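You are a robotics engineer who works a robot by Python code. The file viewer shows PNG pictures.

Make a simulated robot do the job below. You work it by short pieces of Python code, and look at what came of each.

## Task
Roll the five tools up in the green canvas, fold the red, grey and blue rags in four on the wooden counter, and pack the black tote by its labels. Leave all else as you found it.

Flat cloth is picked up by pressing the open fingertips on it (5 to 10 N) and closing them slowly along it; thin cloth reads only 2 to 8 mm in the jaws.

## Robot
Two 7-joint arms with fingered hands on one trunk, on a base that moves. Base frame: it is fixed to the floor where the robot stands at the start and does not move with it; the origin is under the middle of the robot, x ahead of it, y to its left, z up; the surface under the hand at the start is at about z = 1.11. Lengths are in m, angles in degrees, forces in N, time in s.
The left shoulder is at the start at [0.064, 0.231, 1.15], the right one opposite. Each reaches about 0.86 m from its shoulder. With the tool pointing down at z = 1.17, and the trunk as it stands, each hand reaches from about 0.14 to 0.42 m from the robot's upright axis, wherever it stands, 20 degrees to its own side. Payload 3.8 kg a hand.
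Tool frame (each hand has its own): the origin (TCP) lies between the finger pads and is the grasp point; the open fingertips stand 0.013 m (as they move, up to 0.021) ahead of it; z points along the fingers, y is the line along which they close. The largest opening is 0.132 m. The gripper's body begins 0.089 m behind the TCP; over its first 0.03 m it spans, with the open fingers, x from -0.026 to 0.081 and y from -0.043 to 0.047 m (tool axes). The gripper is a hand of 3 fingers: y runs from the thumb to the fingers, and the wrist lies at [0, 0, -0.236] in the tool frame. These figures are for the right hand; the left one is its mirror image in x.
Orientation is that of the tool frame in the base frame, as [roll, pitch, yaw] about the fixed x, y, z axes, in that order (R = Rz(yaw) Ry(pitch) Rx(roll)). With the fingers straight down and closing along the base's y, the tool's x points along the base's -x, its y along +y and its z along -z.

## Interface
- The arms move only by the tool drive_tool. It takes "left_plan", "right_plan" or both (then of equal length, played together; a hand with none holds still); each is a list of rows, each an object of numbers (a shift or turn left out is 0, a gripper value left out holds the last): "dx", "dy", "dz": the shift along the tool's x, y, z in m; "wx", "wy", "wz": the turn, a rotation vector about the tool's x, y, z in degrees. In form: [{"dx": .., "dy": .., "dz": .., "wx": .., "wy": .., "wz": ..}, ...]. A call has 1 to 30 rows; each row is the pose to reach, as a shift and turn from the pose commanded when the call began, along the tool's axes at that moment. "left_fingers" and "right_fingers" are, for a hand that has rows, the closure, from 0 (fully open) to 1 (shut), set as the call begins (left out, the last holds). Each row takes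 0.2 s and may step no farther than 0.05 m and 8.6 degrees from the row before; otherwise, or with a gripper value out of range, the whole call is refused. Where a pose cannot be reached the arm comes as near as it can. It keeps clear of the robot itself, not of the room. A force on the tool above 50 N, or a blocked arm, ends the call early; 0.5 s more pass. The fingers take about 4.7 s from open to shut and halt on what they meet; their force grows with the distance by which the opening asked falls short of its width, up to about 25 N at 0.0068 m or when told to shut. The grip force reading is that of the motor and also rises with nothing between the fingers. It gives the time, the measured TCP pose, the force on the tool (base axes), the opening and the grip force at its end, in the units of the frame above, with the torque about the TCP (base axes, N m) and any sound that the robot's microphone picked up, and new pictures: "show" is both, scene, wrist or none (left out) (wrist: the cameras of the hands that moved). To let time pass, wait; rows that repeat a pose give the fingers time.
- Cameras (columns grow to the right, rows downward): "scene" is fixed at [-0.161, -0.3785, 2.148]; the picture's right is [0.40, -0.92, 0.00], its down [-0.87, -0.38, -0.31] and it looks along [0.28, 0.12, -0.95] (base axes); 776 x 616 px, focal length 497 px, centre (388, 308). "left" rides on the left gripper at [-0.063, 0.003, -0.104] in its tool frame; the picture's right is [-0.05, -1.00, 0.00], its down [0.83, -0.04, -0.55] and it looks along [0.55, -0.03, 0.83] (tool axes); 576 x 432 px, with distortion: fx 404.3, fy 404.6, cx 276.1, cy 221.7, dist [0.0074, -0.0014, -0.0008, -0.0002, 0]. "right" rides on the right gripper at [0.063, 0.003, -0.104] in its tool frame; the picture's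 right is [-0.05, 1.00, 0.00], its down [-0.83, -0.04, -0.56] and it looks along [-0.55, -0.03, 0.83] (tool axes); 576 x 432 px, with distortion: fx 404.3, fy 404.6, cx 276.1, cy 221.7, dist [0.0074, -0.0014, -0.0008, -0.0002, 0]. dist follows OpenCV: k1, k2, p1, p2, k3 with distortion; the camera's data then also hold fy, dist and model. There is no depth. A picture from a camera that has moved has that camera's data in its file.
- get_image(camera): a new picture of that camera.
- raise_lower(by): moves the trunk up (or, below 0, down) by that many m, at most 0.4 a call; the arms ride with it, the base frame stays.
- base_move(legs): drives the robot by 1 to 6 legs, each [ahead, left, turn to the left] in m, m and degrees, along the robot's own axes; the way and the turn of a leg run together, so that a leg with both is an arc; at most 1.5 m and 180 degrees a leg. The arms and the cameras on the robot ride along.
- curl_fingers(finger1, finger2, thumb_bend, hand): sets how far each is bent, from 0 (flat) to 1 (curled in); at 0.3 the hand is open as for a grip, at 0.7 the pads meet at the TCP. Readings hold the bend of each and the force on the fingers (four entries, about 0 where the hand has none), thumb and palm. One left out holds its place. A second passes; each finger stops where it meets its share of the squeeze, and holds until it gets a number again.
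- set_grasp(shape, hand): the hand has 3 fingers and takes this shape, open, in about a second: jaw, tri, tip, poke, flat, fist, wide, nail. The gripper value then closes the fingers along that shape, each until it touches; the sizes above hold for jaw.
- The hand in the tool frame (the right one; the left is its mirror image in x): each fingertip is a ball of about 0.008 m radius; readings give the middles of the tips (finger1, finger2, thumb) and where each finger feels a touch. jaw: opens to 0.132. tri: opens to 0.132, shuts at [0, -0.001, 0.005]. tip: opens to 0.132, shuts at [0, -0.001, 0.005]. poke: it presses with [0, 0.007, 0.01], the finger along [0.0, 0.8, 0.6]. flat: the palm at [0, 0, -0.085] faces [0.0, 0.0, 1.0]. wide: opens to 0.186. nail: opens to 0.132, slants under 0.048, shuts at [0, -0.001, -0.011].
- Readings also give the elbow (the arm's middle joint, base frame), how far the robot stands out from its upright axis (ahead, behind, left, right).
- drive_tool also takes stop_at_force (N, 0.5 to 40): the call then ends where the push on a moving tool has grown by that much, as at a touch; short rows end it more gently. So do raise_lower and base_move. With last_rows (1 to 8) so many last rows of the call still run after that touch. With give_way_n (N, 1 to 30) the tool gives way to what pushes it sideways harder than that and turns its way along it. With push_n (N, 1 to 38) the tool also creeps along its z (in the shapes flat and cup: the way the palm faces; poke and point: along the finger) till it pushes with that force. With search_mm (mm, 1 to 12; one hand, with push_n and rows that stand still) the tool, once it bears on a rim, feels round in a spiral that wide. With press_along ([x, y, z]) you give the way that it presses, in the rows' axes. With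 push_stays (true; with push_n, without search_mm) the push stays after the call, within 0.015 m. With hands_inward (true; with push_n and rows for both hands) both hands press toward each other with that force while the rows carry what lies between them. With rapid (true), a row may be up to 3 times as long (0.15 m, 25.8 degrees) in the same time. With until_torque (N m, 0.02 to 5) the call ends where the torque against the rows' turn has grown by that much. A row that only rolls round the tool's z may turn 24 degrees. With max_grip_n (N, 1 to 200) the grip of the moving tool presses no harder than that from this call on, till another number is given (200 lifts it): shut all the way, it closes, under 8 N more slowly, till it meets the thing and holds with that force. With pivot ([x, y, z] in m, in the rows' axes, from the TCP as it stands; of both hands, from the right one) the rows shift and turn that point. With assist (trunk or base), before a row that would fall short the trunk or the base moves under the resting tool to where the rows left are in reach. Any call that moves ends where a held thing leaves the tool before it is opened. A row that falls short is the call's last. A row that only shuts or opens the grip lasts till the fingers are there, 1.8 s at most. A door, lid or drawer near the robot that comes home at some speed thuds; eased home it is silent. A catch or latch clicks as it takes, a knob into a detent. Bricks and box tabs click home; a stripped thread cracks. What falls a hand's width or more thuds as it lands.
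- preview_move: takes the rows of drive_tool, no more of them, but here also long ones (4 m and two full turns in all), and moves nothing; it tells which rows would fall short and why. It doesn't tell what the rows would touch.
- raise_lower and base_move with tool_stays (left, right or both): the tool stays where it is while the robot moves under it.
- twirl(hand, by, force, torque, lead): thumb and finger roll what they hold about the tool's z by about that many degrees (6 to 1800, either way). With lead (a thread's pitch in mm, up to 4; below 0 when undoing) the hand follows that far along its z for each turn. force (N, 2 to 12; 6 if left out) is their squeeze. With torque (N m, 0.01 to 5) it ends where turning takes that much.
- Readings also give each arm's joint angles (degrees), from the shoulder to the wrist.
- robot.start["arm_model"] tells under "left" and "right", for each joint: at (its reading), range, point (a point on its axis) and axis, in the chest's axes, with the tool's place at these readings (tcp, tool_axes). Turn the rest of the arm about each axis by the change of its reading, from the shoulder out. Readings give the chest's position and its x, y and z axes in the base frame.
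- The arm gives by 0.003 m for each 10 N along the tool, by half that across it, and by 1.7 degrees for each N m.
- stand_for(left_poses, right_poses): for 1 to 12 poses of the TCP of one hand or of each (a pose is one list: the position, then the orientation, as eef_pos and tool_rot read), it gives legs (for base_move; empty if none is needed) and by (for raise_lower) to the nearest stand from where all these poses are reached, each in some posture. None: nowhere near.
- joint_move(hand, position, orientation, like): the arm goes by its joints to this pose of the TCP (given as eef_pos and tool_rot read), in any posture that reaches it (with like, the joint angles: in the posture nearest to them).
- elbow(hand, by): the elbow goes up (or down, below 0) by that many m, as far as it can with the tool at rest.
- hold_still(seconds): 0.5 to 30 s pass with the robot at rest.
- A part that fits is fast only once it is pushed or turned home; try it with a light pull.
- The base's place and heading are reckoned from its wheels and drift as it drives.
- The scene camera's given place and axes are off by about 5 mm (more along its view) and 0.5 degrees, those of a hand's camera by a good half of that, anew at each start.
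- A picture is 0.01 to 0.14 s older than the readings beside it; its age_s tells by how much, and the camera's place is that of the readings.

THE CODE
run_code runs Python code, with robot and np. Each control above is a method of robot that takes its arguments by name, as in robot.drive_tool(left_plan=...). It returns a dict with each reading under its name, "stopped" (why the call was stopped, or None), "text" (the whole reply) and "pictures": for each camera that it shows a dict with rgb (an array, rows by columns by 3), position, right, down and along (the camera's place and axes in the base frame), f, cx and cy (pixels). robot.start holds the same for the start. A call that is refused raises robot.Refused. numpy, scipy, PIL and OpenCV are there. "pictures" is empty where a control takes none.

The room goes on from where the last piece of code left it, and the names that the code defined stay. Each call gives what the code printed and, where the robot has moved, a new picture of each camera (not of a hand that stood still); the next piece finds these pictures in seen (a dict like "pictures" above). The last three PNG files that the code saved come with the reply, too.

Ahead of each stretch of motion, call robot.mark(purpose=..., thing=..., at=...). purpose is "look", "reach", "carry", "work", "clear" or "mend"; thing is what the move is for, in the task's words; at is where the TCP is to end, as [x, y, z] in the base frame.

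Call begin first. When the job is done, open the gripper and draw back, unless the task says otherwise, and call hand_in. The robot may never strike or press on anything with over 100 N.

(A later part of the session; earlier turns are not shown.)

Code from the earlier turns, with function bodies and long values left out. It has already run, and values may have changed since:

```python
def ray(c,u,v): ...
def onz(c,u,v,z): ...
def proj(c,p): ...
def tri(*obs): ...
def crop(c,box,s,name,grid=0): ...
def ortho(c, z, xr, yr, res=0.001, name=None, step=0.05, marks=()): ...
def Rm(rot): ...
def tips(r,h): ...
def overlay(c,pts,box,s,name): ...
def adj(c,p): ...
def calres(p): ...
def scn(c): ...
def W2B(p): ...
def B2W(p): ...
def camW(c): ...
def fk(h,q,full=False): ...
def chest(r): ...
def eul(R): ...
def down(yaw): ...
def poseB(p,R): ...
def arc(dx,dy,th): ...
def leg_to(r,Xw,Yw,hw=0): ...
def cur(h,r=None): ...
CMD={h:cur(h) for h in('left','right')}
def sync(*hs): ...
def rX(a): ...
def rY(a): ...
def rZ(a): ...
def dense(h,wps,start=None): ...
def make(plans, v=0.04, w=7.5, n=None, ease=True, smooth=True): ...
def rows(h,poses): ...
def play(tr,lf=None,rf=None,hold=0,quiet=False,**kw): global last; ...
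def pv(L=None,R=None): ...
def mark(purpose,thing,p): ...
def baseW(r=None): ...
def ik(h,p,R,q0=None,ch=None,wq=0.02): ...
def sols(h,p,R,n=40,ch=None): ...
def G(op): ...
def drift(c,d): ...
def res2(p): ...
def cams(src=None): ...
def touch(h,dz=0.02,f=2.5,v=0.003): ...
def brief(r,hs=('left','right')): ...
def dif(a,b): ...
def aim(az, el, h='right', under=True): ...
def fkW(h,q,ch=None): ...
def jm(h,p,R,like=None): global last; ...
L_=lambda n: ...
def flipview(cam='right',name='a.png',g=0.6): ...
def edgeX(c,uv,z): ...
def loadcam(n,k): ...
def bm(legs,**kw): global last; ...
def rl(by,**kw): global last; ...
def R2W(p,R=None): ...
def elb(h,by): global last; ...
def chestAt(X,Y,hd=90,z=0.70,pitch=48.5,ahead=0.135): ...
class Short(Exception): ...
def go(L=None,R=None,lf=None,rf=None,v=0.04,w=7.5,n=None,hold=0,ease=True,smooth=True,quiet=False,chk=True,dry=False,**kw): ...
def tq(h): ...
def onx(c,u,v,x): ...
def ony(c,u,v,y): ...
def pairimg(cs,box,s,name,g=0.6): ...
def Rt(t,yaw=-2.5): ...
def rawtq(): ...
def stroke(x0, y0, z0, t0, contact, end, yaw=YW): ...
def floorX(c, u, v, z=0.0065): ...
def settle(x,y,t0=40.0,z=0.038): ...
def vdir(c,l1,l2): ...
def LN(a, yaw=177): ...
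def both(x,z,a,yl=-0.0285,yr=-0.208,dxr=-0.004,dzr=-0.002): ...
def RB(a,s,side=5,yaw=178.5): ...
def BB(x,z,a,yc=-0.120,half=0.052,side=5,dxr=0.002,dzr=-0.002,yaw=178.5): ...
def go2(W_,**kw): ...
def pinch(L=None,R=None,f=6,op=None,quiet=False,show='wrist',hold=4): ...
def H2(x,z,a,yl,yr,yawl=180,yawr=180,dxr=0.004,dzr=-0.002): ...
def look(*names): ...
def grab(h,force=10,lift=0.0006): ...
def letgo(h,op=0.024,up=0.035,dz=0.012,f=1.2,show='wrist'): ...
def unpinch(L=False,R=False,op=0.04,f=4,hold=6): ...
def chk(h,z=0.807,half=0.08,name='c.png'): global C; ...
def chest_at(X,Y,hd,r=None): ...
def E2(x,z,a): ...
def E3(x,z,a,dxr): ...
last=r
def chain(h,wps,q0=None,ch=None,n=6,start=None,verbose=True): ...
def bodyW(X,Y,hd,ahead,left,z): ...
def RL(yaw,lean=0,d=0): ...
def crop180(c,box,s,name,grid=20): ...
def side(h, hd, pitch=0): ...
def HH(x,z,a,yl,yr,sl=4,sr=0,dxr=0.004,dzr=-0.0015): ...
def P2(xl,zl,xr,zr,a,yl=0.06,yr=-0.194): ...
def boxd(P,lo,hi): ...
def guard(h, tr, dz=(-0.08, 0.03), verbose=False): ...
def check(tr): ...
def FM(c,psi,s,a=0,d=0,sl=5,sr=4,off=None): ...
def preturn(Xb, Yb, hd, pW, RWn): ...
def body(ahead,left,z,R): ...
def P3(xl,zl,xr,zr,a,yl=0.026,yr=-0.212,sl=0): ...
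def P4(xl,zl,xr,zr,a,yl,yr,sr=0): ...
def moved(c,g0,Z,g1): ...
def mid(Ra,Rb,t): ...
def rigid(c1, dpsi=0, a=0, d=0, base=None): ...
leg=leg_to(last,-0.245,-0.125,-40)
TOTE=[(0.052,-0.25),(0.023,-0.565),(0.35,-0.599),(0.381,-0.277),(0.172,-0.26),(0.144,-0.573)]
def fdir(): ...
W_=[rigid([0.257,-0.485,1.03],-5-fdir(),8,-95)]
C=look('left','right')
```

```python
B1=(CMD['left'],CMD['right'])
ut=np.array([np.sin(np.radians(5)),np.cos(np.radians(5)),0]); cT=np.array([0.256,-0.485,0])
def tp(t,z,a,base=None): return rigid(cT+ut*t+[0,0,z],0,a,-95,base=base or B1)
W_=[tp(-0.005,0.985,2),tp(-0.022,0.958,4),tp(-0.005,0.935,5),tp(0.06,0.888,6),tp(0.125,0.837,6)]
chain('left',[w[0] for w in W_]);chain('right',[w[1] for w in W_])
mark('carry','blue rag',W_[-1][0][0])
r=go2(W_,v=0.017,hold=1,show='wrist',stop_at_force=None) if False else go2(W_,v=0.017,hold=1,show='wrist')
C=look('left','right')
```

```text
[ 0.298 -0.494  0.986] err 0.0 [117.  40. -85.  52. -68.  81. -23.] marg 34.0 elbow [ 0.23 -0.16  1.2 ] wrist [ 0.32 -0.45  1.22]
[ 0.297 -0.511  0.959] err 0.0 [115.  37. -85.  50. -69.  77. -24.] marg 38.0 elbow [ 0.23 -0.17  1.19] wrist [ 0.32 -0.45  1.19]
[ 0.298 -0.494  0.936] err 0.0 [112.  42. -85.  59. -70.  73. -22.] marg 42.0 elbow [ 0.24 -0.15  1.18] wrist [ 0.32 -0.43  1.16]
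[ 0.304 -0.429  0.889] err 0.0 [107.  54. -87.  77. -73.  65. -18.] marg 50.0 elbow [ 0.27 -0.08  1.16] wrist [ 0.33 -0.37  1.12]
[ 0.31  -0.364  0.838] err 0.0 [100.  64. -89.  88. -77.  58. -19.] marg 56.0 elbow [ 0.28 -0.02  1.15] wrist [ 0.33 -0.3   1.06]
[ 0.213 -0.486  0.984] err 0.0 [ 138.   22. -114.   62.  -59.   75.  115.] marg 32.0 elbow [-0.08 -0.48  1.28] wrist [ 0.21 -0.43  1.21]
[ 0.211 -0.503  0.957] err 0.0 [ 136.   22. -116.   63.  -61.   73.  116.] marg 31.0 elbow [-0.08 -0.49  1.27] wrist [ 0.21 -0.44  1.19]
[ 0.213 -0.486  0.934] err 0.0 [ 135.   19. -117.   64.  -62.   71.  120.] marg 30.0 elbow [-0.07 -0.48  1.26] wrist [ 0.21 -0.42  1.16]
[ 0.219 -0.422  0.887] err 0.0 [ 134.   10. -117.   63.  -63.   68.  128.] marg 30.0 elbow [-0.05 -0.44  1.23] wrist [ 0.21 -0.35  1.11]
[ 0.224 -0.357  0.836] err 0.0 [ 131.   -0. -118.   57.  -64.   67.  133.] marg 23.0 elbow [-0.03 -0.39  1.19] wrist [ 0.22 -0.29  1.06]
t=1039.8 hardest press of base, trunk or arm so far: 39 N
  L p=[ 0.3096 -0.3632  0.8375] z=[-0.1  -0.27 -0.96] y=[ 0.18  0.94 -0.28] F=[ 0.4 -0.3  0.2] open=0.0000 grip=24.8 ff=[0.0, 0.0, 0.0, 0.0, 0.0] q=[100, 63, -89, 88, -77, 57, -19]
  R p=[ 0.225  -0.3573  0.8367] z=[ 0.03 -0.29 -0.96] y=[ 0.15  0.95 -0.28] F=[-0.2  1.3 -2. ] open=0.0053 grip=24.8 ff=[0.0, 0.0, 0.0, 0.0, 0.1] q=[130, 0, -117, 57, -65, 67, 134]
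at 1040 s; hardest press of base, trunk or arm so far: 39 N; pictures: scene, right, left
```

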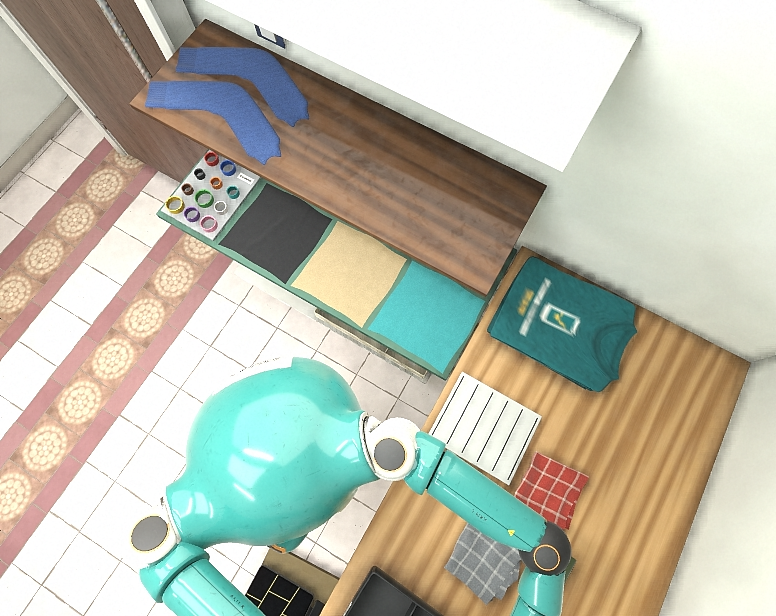

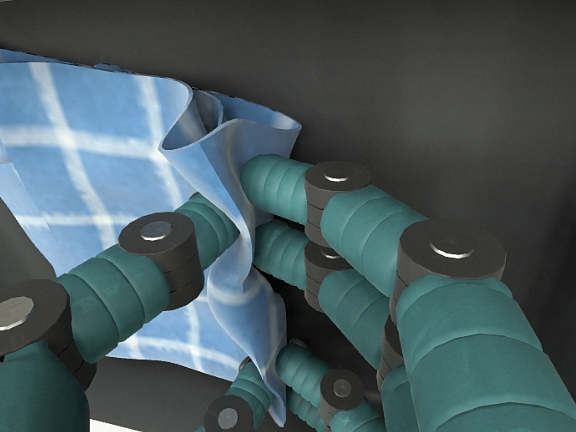

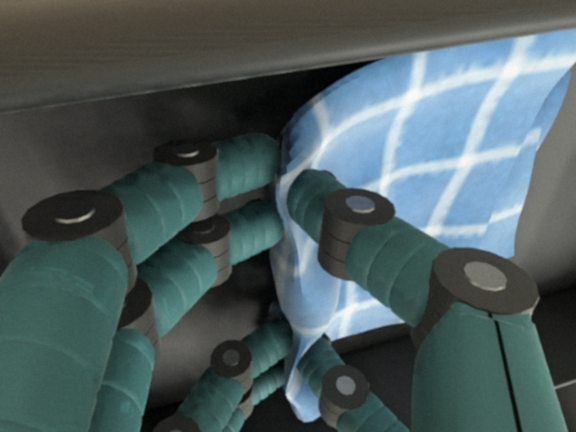

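```python
mark('clear','blue rag',[0.30,-0.39,0.96])
w=tp(0.127,0.839,6)
r=go(L=[w[0]],R=[w[1]],lf=G(0.046),rf=G(0.046),n=2,hold=4,quiet=True)
print(r['left_wrist_force'],r['right_wrist_force'])
W_=[tp(0.128,0.875,3),tp(0.105,0.965,-6)]
r=go2(W_,v=0.02,hold=2,show='wrist')
C=look('left','right')
ortho(C['left'],0.812,(0.13,0.39),(-0.58,-0.28),0.0004,'a.png',step=0.02)
ortho(C['right'],0.812,(0.13,0.39),(-0.58,-0.28),0.0004,'b.png',step=0.02)
```

```text
[0.0, -0.4, 0.3] [1.3, -0.2, -2.2]
t=1043.2 hardest press of base, trunk or arm so far: 39 N
  L p=[ 0.3072 -0.3845  0.966 ] z=[-0.08 -0.07 -0.99] y=[ 0.18  0.98 -0.08] F=[ 0.4 -0.1  0.2] open=0.0467 grip=0.1 ff=[0.0, 0.0, 0.1, 0.0, 0.1] q=[116, 56, -88, 75, -69, 83, -18]
  R p=[ 0.2225 -0.3766  0.9652] z=[ 0.04 -0.08 -1.  ] y=[ 0.15  0.99 -0.07] F=[ 0.2  1.2 -1.8] open=0.0455 grip=0.0 ff=[0.0, 0.0, 0.0, 0.0, 0.0] q=[138, 15, -108, 62, -54, 73, 123]
at 1043 s; hardest press of base, trunk or arm so far: 39 N; pictures: scene, right, left, a.png, b.png
```

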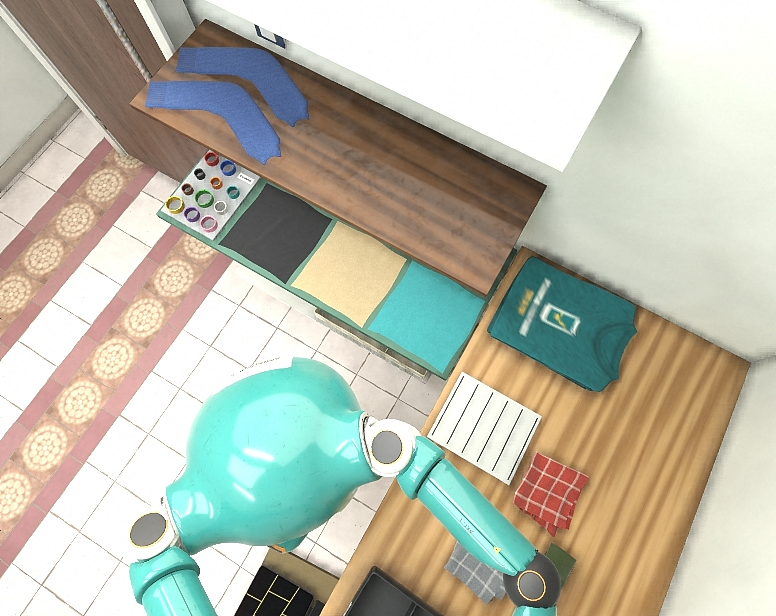

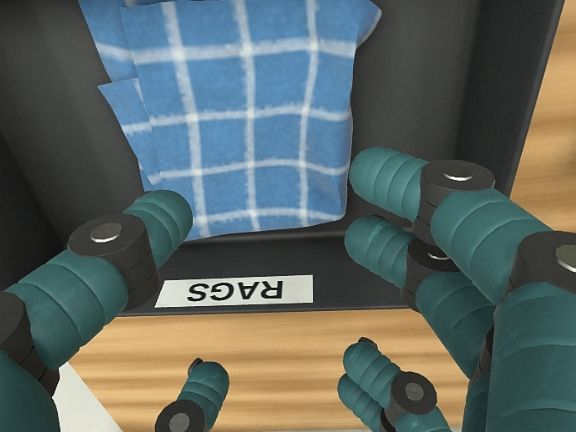

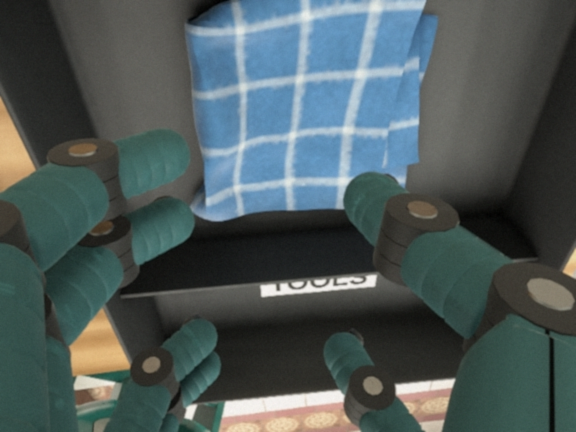

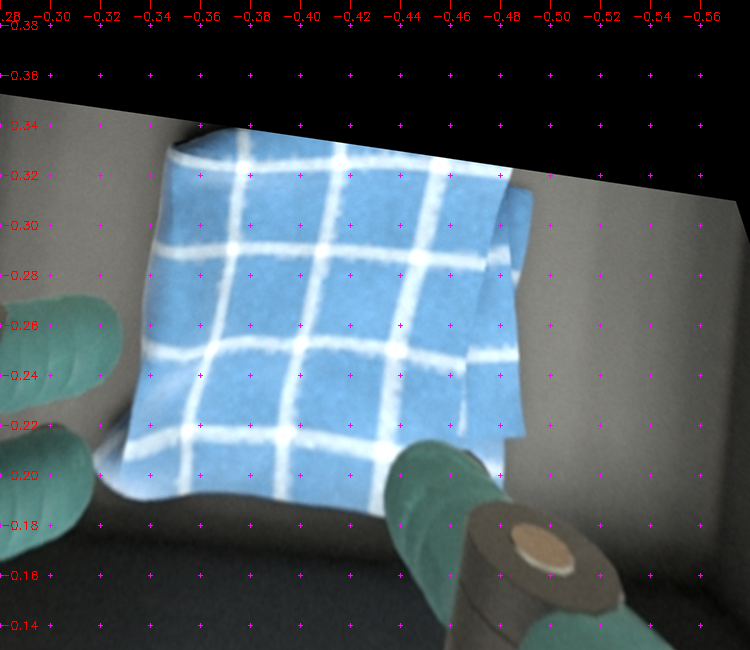

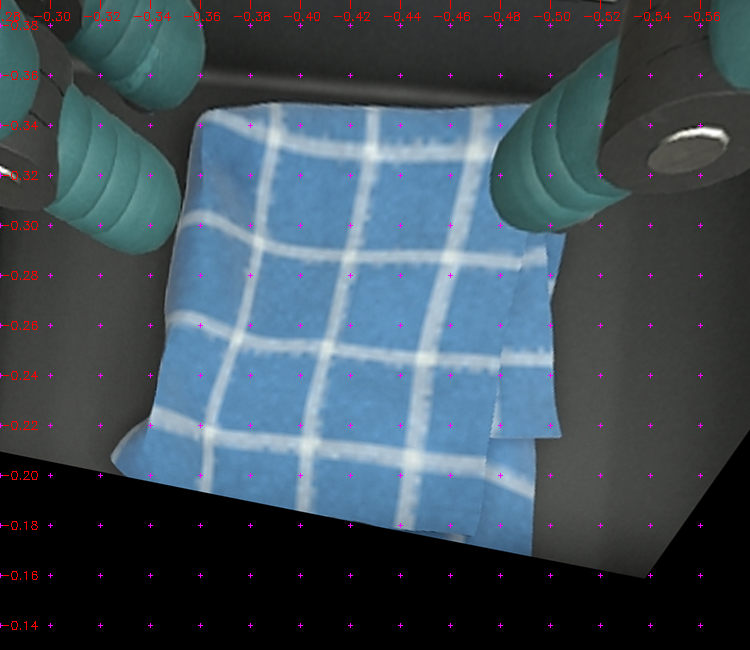

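```python
of=np.array([0.003,-0.004,-0.001])
W_=[FM([0.245,-0.26,0.975],125,0.046,0,0,sl=4,sr=4,off=of),FM([0.215,-0.11,0.93],170,0.044,0,0,sl=4,sr=4,off=of),FM([0.208,-0.094,0.885],177,0.043,2,0,sl=4,sr=4,off=of)]
chain('left',[w[0] for w in W_]);chain('right',[w[1] for w in W_])
mark('reach','grey rag',W_[-1][0][0])
r=go2(W_,lf=G(0.036),rf=G(0.036),v=0.03,hold=1,show='wrist')
C=look()
ortho(C['left'],0.810,(0.15,0.39),(-0.22,0.02),0.0004,'a.png',step=0.02)
ortho(C['right'],0.810,(0.15,0.39),(-0.22,0.02),0.0004,'b.png',step=0.02)
```

```text
[ 0.283 -0.234  0.975] err 0.0 [120.  83. -93. 108. -70.  80.  33.] marg 35.0 elbow [0.26 0.07 1.24] wrist [ 0.3  -0.22  1.21]
[ 0.223 -0.067  0.93 ] err 0.0 [116. 117. -99. 139. -80.  74.  74.] marg 5.0 elbow [0.17 0.24 1.22] wrist [ 0.23 -0.05  1.17]
[ 0.21  -0.051  0.885] err 2.0 [ 154.  124. -145.  142.  -96.   76.   84.] marg 2.0 elbow [0.16 0.26 1.17] wrist [ 0.21 -0.03  1.12]
[ 0.21  -0.29   0.974] err 0.0 [137.  14. -98.  67. -57.  72.  89.] marg 33.0 elbow [-0.06 -0.44  1.26] wrist [ 0.2  -0.3   1.21]
[ 0.21  -0.157  0.929] err 0.0 [134.  -6. -91.  53. -61.  76.  51.] marg 17.0 elbow [-0.03 -0.35  1.21] wrist [ 0.21 -0.17  1.16]
[ 0.209 -0.141  0.884] err 0.0 [131.  -9. -94.  54. -64.  70.  47.] marg 14.0 elbow [-0.02 -0.34  1.19] wrist [ 0.2  -0.16  1.12]
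t=1047.2 hardest press of base, trunk or arm so far: 39 N
  L p=[ 0.2102 -0.0513  0.8852] z=[ 0.03 -0.07 -1.  ] y=[-1.    0.06 -0.03] F=[ 0.5 -0.2  0.5] open=0.0352 grip=0.2 ff=[0.1, 0.1, 0.0, 0.1, 0.0] q=[132, 120, -125, 144, -94, 70, 85]
  R p=[ 0.2085 -0.141   0.8839] z=[ 0.04  0.07 -1.  ] y=[-1.    0.05 -0.04] F=[ 0.3  1.2 -1.7] open=0.0360 grip=0.0 ff=[0.0, 0.1, 0.0, 0.0, 0.0] q=[130, -8, -93, 55, -66, 71, 48]
at 1047 s; hardest press of base, trunk or arm so far: 39 N; pictures: scene, right, left, a.png, b.png
```

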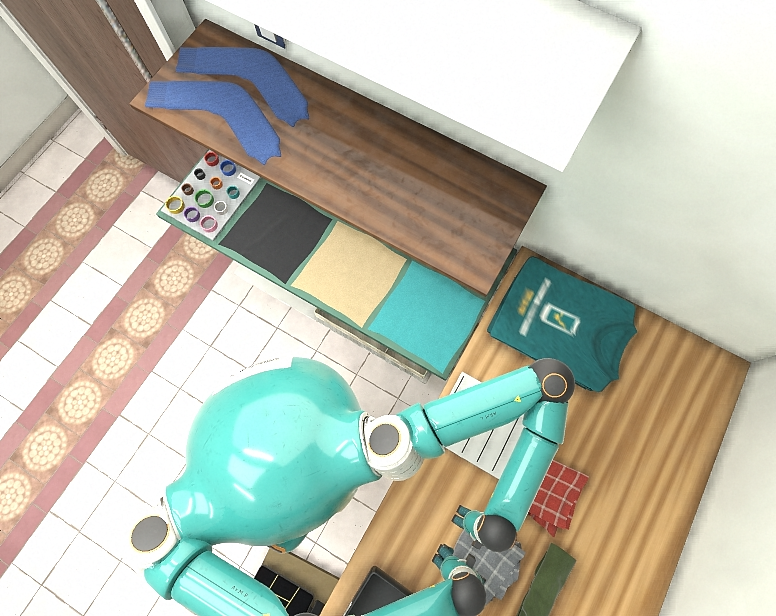

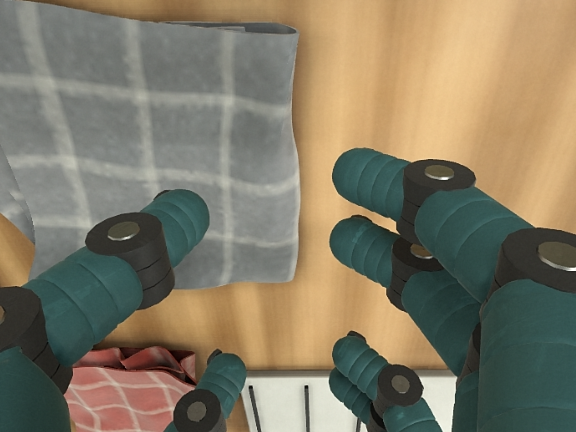

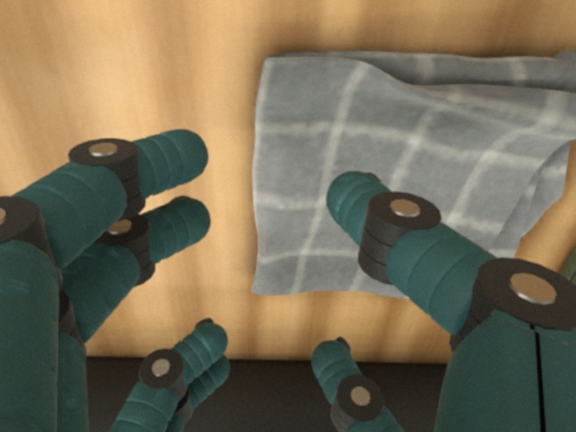

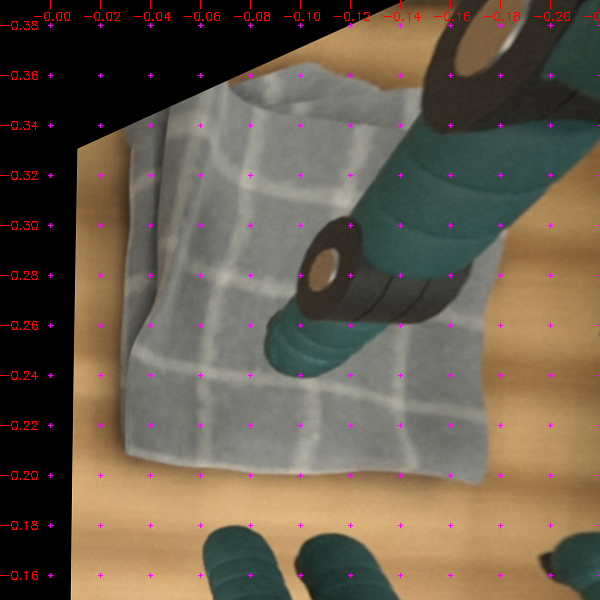

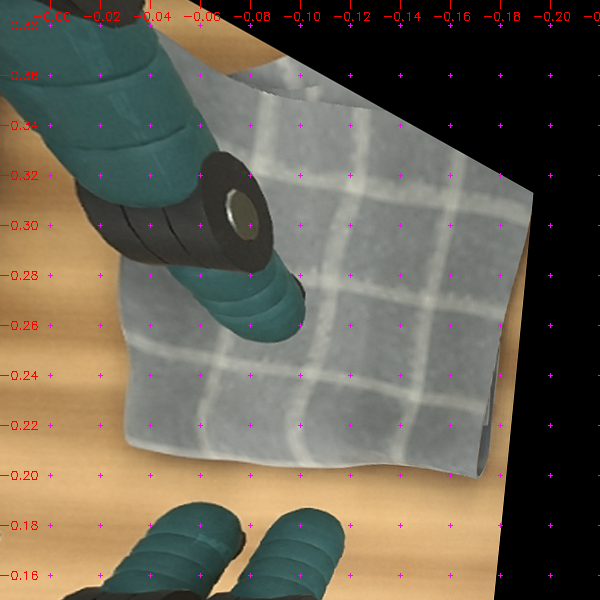

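```python
PL=(np.array([0.2115,-0.055,0.818]),rY(-2.5)@RL(177,-4,87)); PR=(np.array([0.210,-0.141,0.817]),rY(-2)@RL(177,3,87))
chain('left',[PL]);chain('right',[PR])
r=go(L=[PL],R=[PR],v=0.016,show='wrist')
chk('left',0.806,0.07,'a.png'); chk('right',0.806,0.07,'b.png')
```

```text
[ 0.212 -0.055  0.818] err 1.6 [ 134.  109. -145.  141. -108.   55.   94.] marg 2.0 elbow [0.2  0.21 1.22] wrist [ 0.2  -0.04  1.05]
[ 0.21  -0.141  0.817] err 0.0 [124. -14. -98.  50. -68.  67.  47.] marg 9.0 elbow [-0.02 -0.33  1.14] wrist [ 0.2  -0.15  1.05]
t=1048.8 hardest press of base, trunk or arm so far: 39 N
  L p=[ 0.2114 -0.0547  0.8186] z=[ 0.04 -0.06 -1.  ] y=[-1.    0.05 -0.04] F=[ 0.2 -0.1  0.2] open=0.0352 grip=0.0 ff=[0.0, 0.1, 0.0, 0.0, 0.0] q=[121, 109, -132, 141, -108, 55, 94]
  R p=[ 0.2098 -0.1401  0.8167] z=[ 0.04  0.05 -1.  ] y=[-1.    0.05 -0.03] F=[ 0.3  1.1 -1.8] open=0.0360 grip=0.1 ff=[0.0, 0.1, 0.0, 0.0, 0.0] q=[124, -14, -98, 50, -69, 67, 47]
[array([ 0.1866, -0.042 ,  0.8117]), array([ 0.1852, -0.0649,  0.8119]), array([ 0.2385, -0.0565,  0.8157])]
[array([ 0.1837, -0.1507,  0.8105]), array([ 0.184 , -0.1265,  0.8114]), array([ 0.2367, -0.1418,  0.8139])]
at 1049 s; hardest press of base, trunk or arm so far: 39 N; pictures: scene, right, left, a.png, b.png
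```

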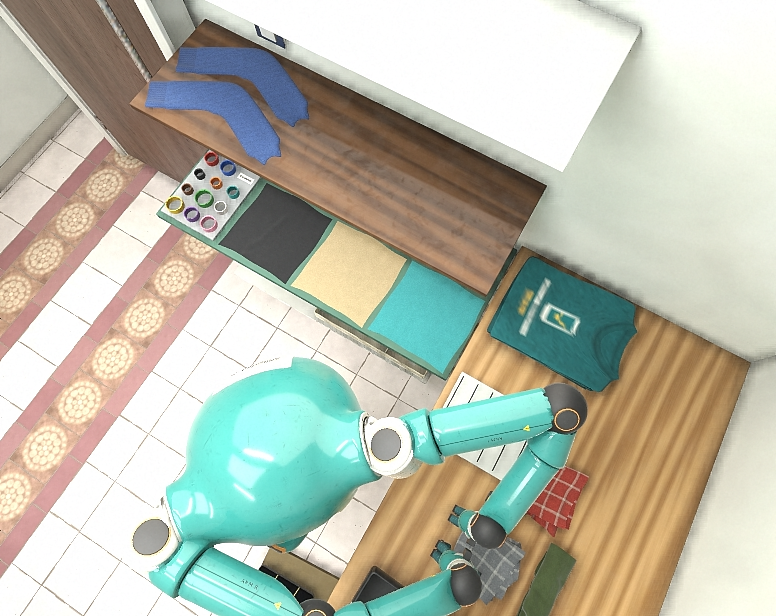

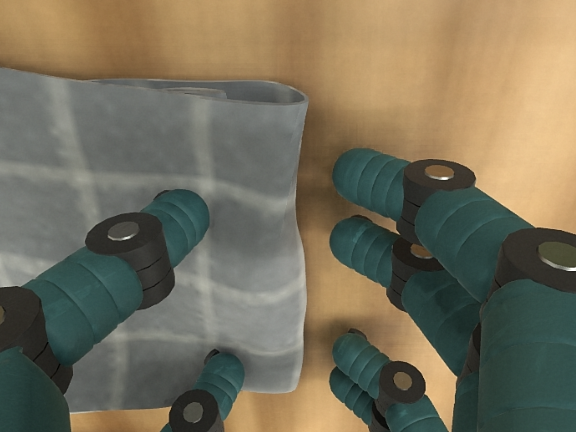

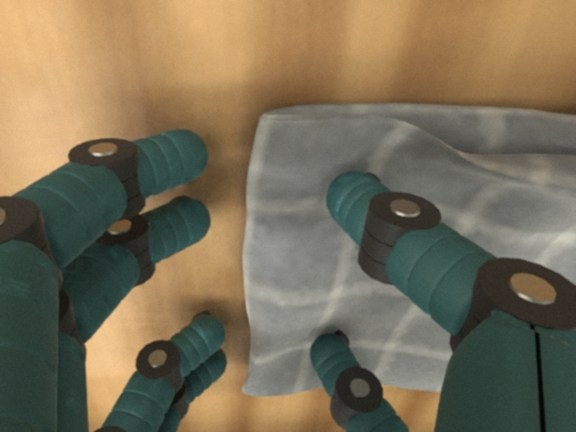

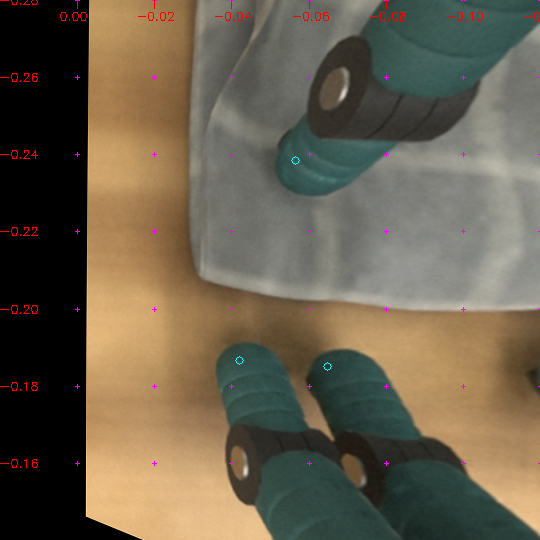

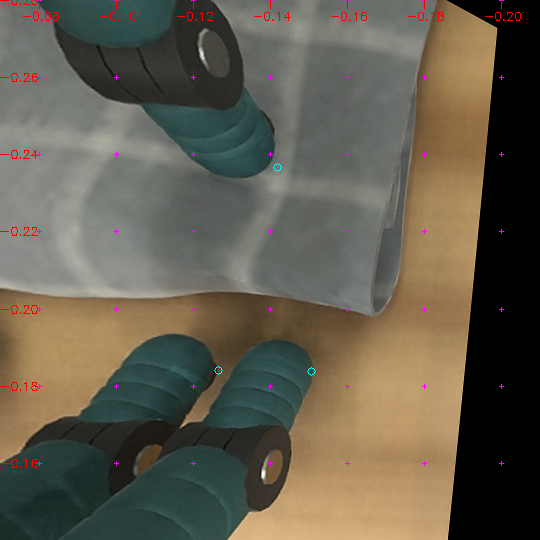

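```python
PR=(np.array([0.2165,-0.1415,0.8185]),rY(-1.5)@RL(177,3,87))
r=go(R=[PR],rf=G(0.05),n=1,hold=2,quiet=True)
mark('carry','grey rag',[0.22,-0.055,0.85])
r=pinch(True,True,f=7,hold=6)
r=go(L=[(CMD['left'][0]*[1,1,0]+[0.012,0,0.848],CMD['left'][1])],R=[(CMD['right'][0]*[1,1,0]+[0.012,0.001,0.847],CMD['right'][1])],v=0.01,show='wrist')
print(r['left_fingertips'],r['right_fingertips'])
C=look('left','right')
crop(C['left'],(150,40,450,400),2.5,'a.png',20);crop(C['right'],(40,20,340,300),3,'b.png',20)
```

```text
pressed {'left': np.float64(0.8151), 'right': np.float64(0.8135)} {'left': 7.9, 'right': 9.4}
t=1055.8 hardest press of base, trunk or arm so far: 39 N
  L p=[ 0.2118 -0.0568  0.8149] z=[ 0.04 -0.08 -1.  ] y=[-1.    0.05 -0.05] F=[ 0.6 -1.8  7.5] open=0.0035 grip=25.0 ff=[0.1, 0.0, 0.0, 0.0, 0.1] q=[120, 109, -132, 141, -109, 54, 95]
  R p=[ 0.2171 -0.1396  0.8124] z=[ 0.04  0.05 -1.  ] y=[-1.    0.05 -0.03] F=[0.  3.3 7.1] open=0.0075 grip=25.2 ff=[0.0, 0.0, 0.0, 0.1, 0.1] q=[122, -16, -98, 44, -68, 68, 44]
t=1057.5 hardest press of base, trunk or arm so far: 39 N
  L p=[ 0.2241 -0.0553  0.8486] z=[ 0.04 -0.07 -1.  ] y=[-1.    0.05 -0.05] F=[ 0.6 -1.4  0.3] open=0.0030 grip=25.7 ff=[0.0, 0.1, 0.0, 0.0, 0.1] q=[124, 114, -126, 140, -100, 61, 88]
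  R p=[ 0.228  -0.1397  0.8447] z=[ 0.03  0.05 -1.  ] y=[-1.    0.05 -0.02] F=[-0.   2.7 -1.8] open=0.0070 grip=24.7 ff=[0.0, 0.0, 0.0, 0.1, 0.0] q=[125, -17, -95, 39, -66, 73, 41]
[[-0.0124, 0.0021, 0.005], [0.012, 0.0029, 0.0031], [0.0007, -0.0091, 0.0021]] [[0.0124, -0.0009, 0.0028], [-0.0121, -0.0012, 0.0039], [0.0002, -0.0167, 0.0021]]
at 1057 s; hardest press of base, trunk or arm so far: 39 N; pictures: scene, right, left, a.png, b.png
```

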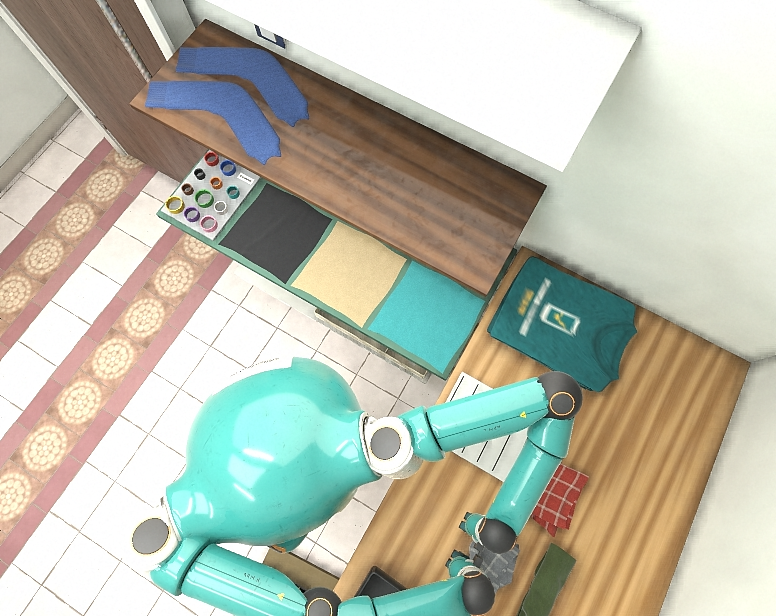

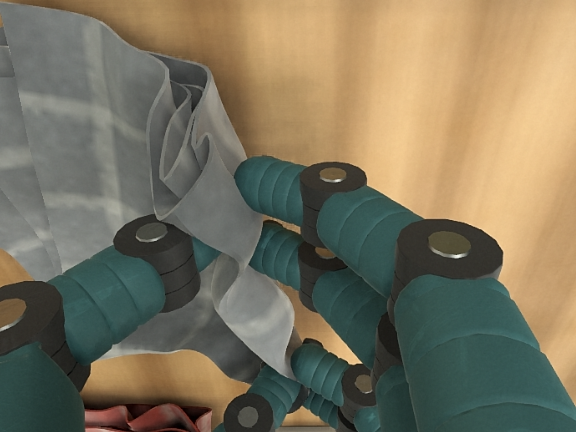

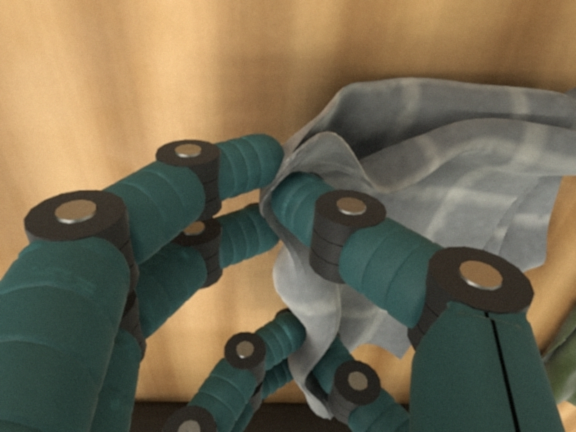

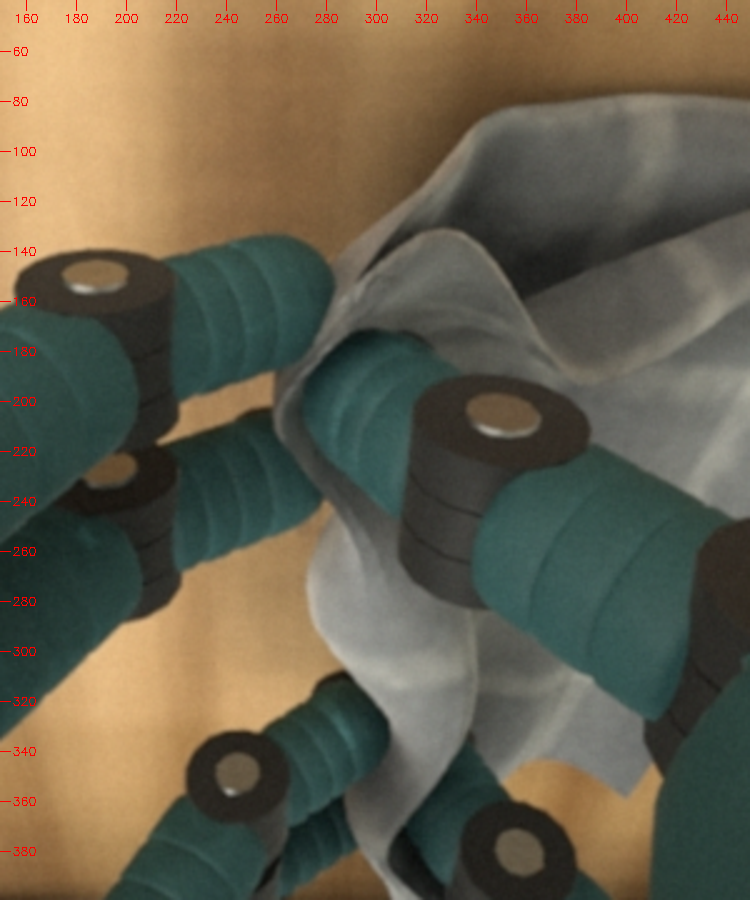

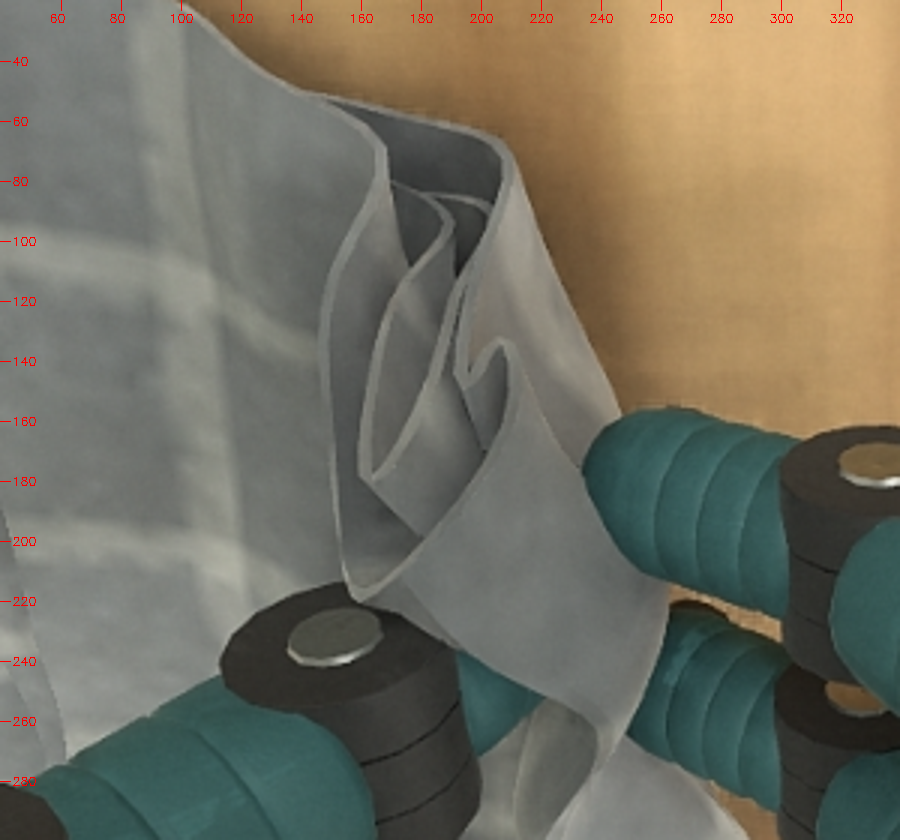

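```python
print(fdir())
# ease the slight pull between the hands
CMD['right']=(CMD['right'][0]+[0,0.0012,0],CMD['right'][1])
rot=-92
W_=[rigid([0.268,-0.10,0.91]),rigid([0.285,-0.125,0.98],-8),rigid([0.28,-0.26,1.035],-45,3,-60),rigid([0.256,-0.505,1.025],rot,8,-95)]
chain('left',[w[0] for w in W_]);chain('right',[w[1] for w in W_])
mark('carry','grey rag',W_[-1][0][0])
r=go2(W_,v=0.03,w=6,hold=4,show='wrist')
C=look('left','right')
ortho(C['left'],0.878,(0.1,0.42),(-0.65,-0.24),0.0006,'a.png',step=0.05,marks=TOTE)
ortho(C['right'],0.878,(0.1,0.42),(-0.65,-0.24),0.0006,'b.png',step=0.05,marks=TOTE)
```

```text
93.6954728757288
[ 0.265 -0.06   0.911] err 0.0 [ 131.  116. -119.  133.  -87.   72.   77.] marg 11.0 elbow [0.17 0.24 1.21] wrist [ 0.26 -0.04  1.15]
[ 0.288 -0.085  0.98 ] err 0.0 [ 137.  112. -112.  125.  -76.   82.   67.] marg 19.0 elbow [0.19 0.22 1.23] wrist [ 0.28 -0.07  1.22]
[ 0.307 -0.23   1.035] err 0.0 [ 137.   86. -106.  105.  -65.   79.   34.] marg 33.0 elbow [0.24 0.09 1.28] wrist [ 0.31 -0.2   1.27]
[ 0.296 -0.504  1.025] err 0.0 [125.  35. -95.  42. -59.  84. -23.] marg 31.0 elbow [ 0.2  -0.19  1.23] wrist [ 0.32 -0.46  1.26]
[ 0.271 -0.14   0.91 ] err 12.2 [131. -21. -90.  23. -64.  79.  31.] marg 2.0 elbow [-0.03 -0.28  1.16] wrist [ 0.24 -0.16  1.14]
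[ 0.282 -0.165  0.98 ] err 13.8 [137. -21. -90.  13. -59.  86.  32.] marg 2.0 elbow [-0.03 -0.27  1.18] wrist [ 0.25 -0.18  1.21]
[ 0.253 -0.29   1.035] err 15.2 [138. -15. -94.   4. -59. 100.  56.] marg 2.0 elbow [-0.03 -0.3   1.2 ] wrist [ 0.26 -0.28  1.27]
[ 0.216 -0.506  1.025] err 28.8 [ 129.    1. -122.    4.  -46.  102.   83.] marg 2.0 elbow [-0.03 -0.4   1.19] wrist [ 0.25 -0.48  1.26]
PREVIEW (22 rows): right hand would fall short: row 2, 3, 4, 5, 6, 7, 8 (row 2: joint 2 at its end (1 is at the shoulder); short by 0.011 m and 0.0 degrees; another posture of the arm reaches the last pose; with assist the robot looks for a place from which the rows are in reach)
Traceback (most recent call last):
  File "code369", line 8, in <module>
    r=go2(W_,v=0.03,w=6,hold=4,show='wrist')
  File "code133", line 4, in go2
    def go2(W_,**kw): return go(L=[w[0] for w in W_],R=[w[1] for w in W_],**kw)
                             ~~^^^^^^^^^^^^^^^^^^^^^^^^^^^^^^^^^^^^^^^^^^^^^^^^
  File "code65", line 15, in go
    if chk and len(next(iter(tr.values())))>2 and not check(tr): raise Short()
                                                                 ^^^^^^^^^^^^^
Short
at 1057 s; hardest press of base, trunk or arm so far: 39 N; pictures: scene
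```

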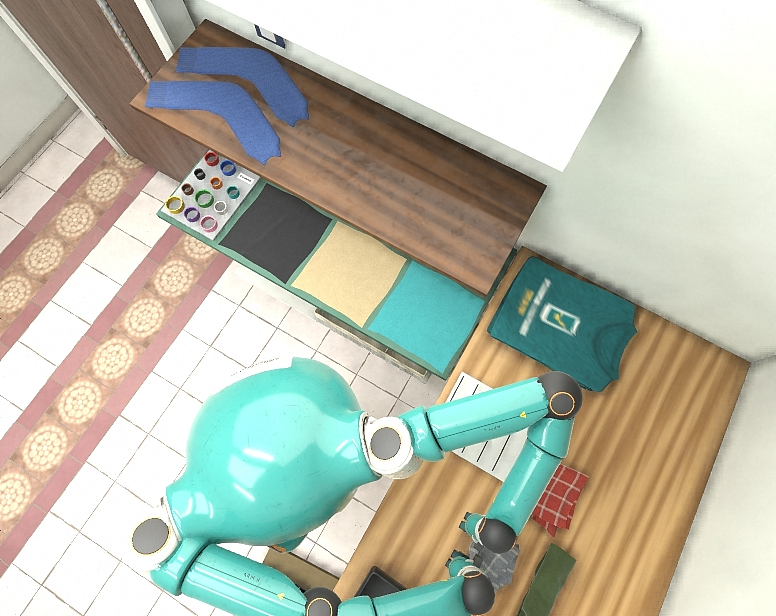

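```python
W_=[rigid([0.25,-0.102,0.91],0,7,0),rigid([0.255,-0.135,0.985],-10,8,-10),rigid([0.25,-0.27,1.035],-48,6,-50),rigid([0.256,-0.505,1.025],rot,8,-95)]
chain('left',[w[0] for w in W_]);chain('right',[w[1] for w in W_])
r=go2(W_,v=0.03,w=6,hold=4,show='wrist')
C=look('left','right')
ortho(C['left'],0.878,(0.1,0.42),(-0.65,-0.24),0.0006,'a.png',step=0.05,marks=TOTE)
ortho(C['right'],0.878,(0.1,0.42),(-0.65,-0.24),0.0006,'b.png',step=0.05,marks=TOTE)
```

```text
[ 0.247 -0.062  0.91 ] err 0.0 [ 142.  119. -129.  142.  -98.   74.   87.] marg 2.0 elbow [0.17 0.25 1.2 ] wrist [ 0.21 -0.05  1.14]
[ 0.259 -0.095  0.985] err 0.0 [ 150.  114. -121.  136.  -85.   82.   76.] marg 8.0 elbow [0.18 0.23 1.22] wrist [ 0.22 -0.07  1.22]
[ 0.278 -0.241  1.035] err 0.0 [ 145.   85. -115.  112.  -66.   72.   37.] marg 25.0 elbow [0.23 0.09 1.3 ] wrist [ 0.27 -0.2   1.27]
[ 0.296 -0.504  1.025] err 0.0 [ 126.   34. -100.   42.  -54.   83.  -24.] marg 32.0 elbow [ 0.2  -0.19  1.24] wrist [ 0.32 -0.46  1.26]
[ 0.253 -0.142  0.91 ] err 0.0 [132. -12. -92.  45. -67.  70.  44.] marg 11.0 elbow [-0.03 -0.32  1.19] wrist [ 0.22 -0.15  1.14]
[ 0.251 -0.175  0.985] err 0.0 [139.  -3. -90.  52. -65.  74.  53.] marg 20.0 elbow [-0.04 -0.35  1.24] wrist [ 0.21 -0.18  1.22]
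[ 0.222 -0.299  1.035] err 0.0 [142.  14. -96.  65. -60.  78.  86.] marg 28.0 elbow [-0.07 -0.43  1.29] wrist [ 0.19 -0.28  1.27]
[ 0.216 -0.506  1.025] err 0.0 [ 137.   25. -108.   56.  -60.   82.  106.] marg 33.0 elbow [-0.09 -0.5   1.28] wrist [ 0.21 -0.47  1.26]
t=1062.8 hardest press of base, trunk or arm so far: 39 N
  L p=[ 0.295  -0.5017  1.0244] z=[-0.08 -0.18 -0.98] y=[ 0.09  0.98 -0.18] F=[-0.5 -0.2  0.5] open=0.0027 grip=24.9 ff=[0.1, 0.0, 0.0, 0.1, 0.0] q=[123, 35, -92, 44, -61, 85, -22]
  R p=[ 0.2151 -0.5088  1.0226] z=[ 0.04 -0.17 -0.98] y=[ 0.09  0.98 -0.17] F=[ 0.8  1.5 -2.4] open=0.0065 grip=24.8 ff=[0.1, 0.1, 0.1, 0.0, 0.0] q=[136, 25, -106, 56, -62, 82, 106]
at 1064 s; hardest press of base, trunk or arm so far: 39 N; pictures: scene, right, left, a.png, b.png
```

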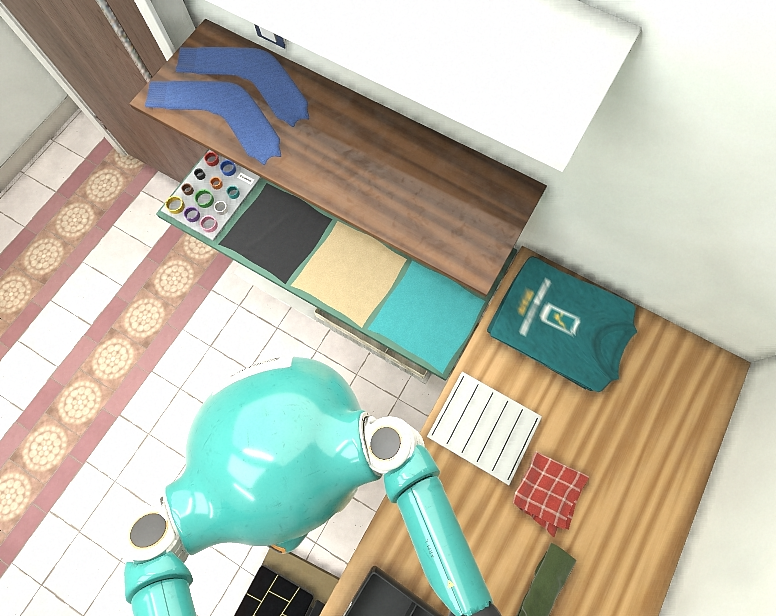

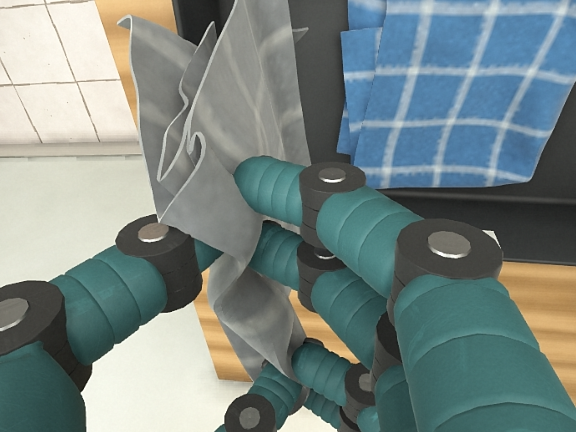

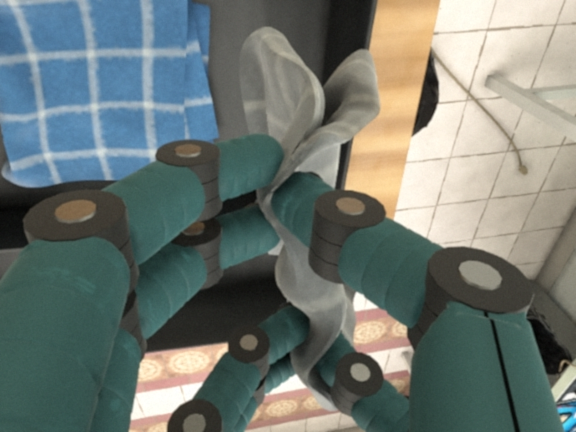

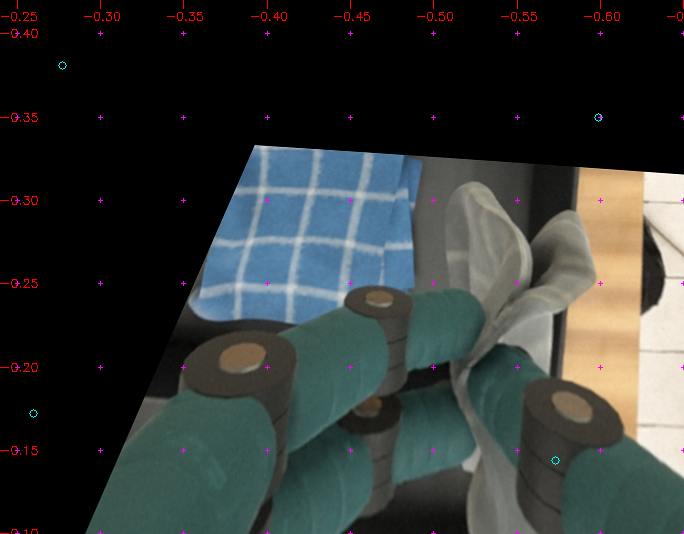

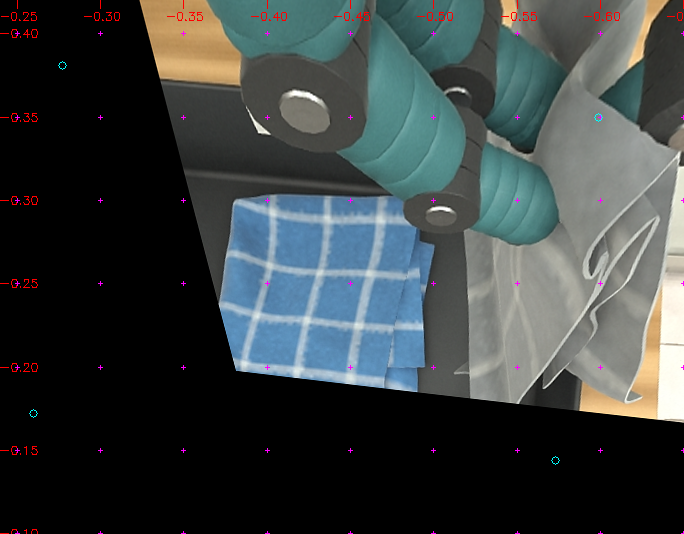

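```python
B1=(CMD['left'],CMD['right'])
cT=np.array([0.270,-0.485,0])
W_=[tp(0.018,1.015,0),tp(0.012,0.975,0),tp(-0.028,0.945,2),tp(-0.02,0.925,3),tp(0.025,0.888,5),tp(0.075,0.848,6)]
chain('left',[w[0] for w in W_]);chain('right',[w[1] for w in W_])
mark('carry','grey rag',W_[-1][0][0])
r=go2(W_[:3],v=0.017,hold=1,show='wrist')
C=look('left','right')
```

```text
[ 0.312 -0.466  1.015] err 0.0 [122.  44. -92.  54. -62.  82. -20.] marg 33.0 elbow [ 0.23 -0.14  1.23] wrist [ 0.33 -0.42  1.25]
[ 0.311 -0.472  0.975] err 0.0 [119.  42. -93.  55. -63.  78. -20.] marg 37.0 elbow [ 0.23 -0.15  1.21] wrist [ 0.33 -0.43  1.21]
[ 0.308 -0.512  0.945] err 0.0 [116.  34. -92.  43. -63.  76. -24.] marg 39.0 elbow [ 0.22 -0.19  1.19] wrist [ 0.33 -0.46  1.17]
[ 0.308 -0.504  0.925] err 0.0 [114.  37. -93.  49. -64.  72. -22.] marg 43.0 elbow [ 0.23 -0.17  1.18] wrist [ 0.33 -0.45  1.15]
[ 0.312 -0.459  0.887] err 0.0 [111.  47. -94.  66. -67.  63. -18.] marg 52.0 elbow [ 0.26 -0.11  1.17] wrist [ 0.33 -0.4   1.11]
[ 0.317 -0.409  0.847] err 0.0 [106.  56. -96.  77. -70.  56. -17.] marg 51.0 elbow [ 0.27 -0.07  1.16] wrist [ 0.34 -0.34  1.07]
[ 0.231 -0.468  1.015] err 0.0 [ 136.   19. -106.   52.  -61.   83.  109.] marg 32.0 elbow [-0.07 -0.47  1.27] wrist [ 0.22 -0.43  1.25]
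[ 0.231 -0.474  0.975] err 0.0 [ 133.   19. -107.   55.  -63.   78.  110.] marg 37.0 elbow [-0.07 -0.48  1.25] wrist [ 0.22 -0.43  1.21]
[ 0.227 -0.514  0.945] err 0.0 [ 130.   21. -109.   55.  -65.   76.  108.] marg 38.0 elbow [-0.07 -0.5   1.24] wrist [ 0.22 -0.47  1.18]
[ 0.228 -0.506  0.925] err 0.0 [ 129.   19. -111.   56.  -66.   74.  111.] marg 36.0 elbow [-0.07 -0.49  1.23] wrist [ 0.22 -0.45  1.16]
[ 0.232 -0.461  0.889] err 0.0 [ 128.   13. -112.   57.  -68.   71.  118.] marg 35.0 elbow [-0.05 -0.47  1.21] wrist [ 0.22 -0.4   1.12]
[ 0.236 -0.411  0.849] err 0.0 [ 126.    6. -113.   54.  -70.   70.  123.] marg 29.0 elbow [-0.04 -0.43  1.19] wrist [ 0.23 -0.35  1.08]
t=1066.0 hardest press of base, trunk or arm so far: 39 N
  L p=[ 0.307  -0.5099  0.9447] z=[-0.09 -0.21 -0.97] y=[ 0.09  0.97 -0.22] F=[-0.4 -0.1  0.2] open=0.0027 grip=25.1 ff=[0.1, 0.1, 0.0, 0.0, 0.0] q=[117, 35, -94, 45, -62, 75, -23]
  R p=[ 0.227  -0.516   0.9431] z=[ 0.03 -0.2  -0.98] y=[ 0.09  0.98 -0.2 ] F=[ 0.7  1.6 -2.2] open=0.0065 grip=24.9 ff=[0.1, 0.0, 0.0, 0.0, 0.0] q=[130, 21, -111, 55, -64, 75, 108]
at 1067 s; hardest press of base, trunk or arm so far: 39 N; pictures: scene, right, left
```

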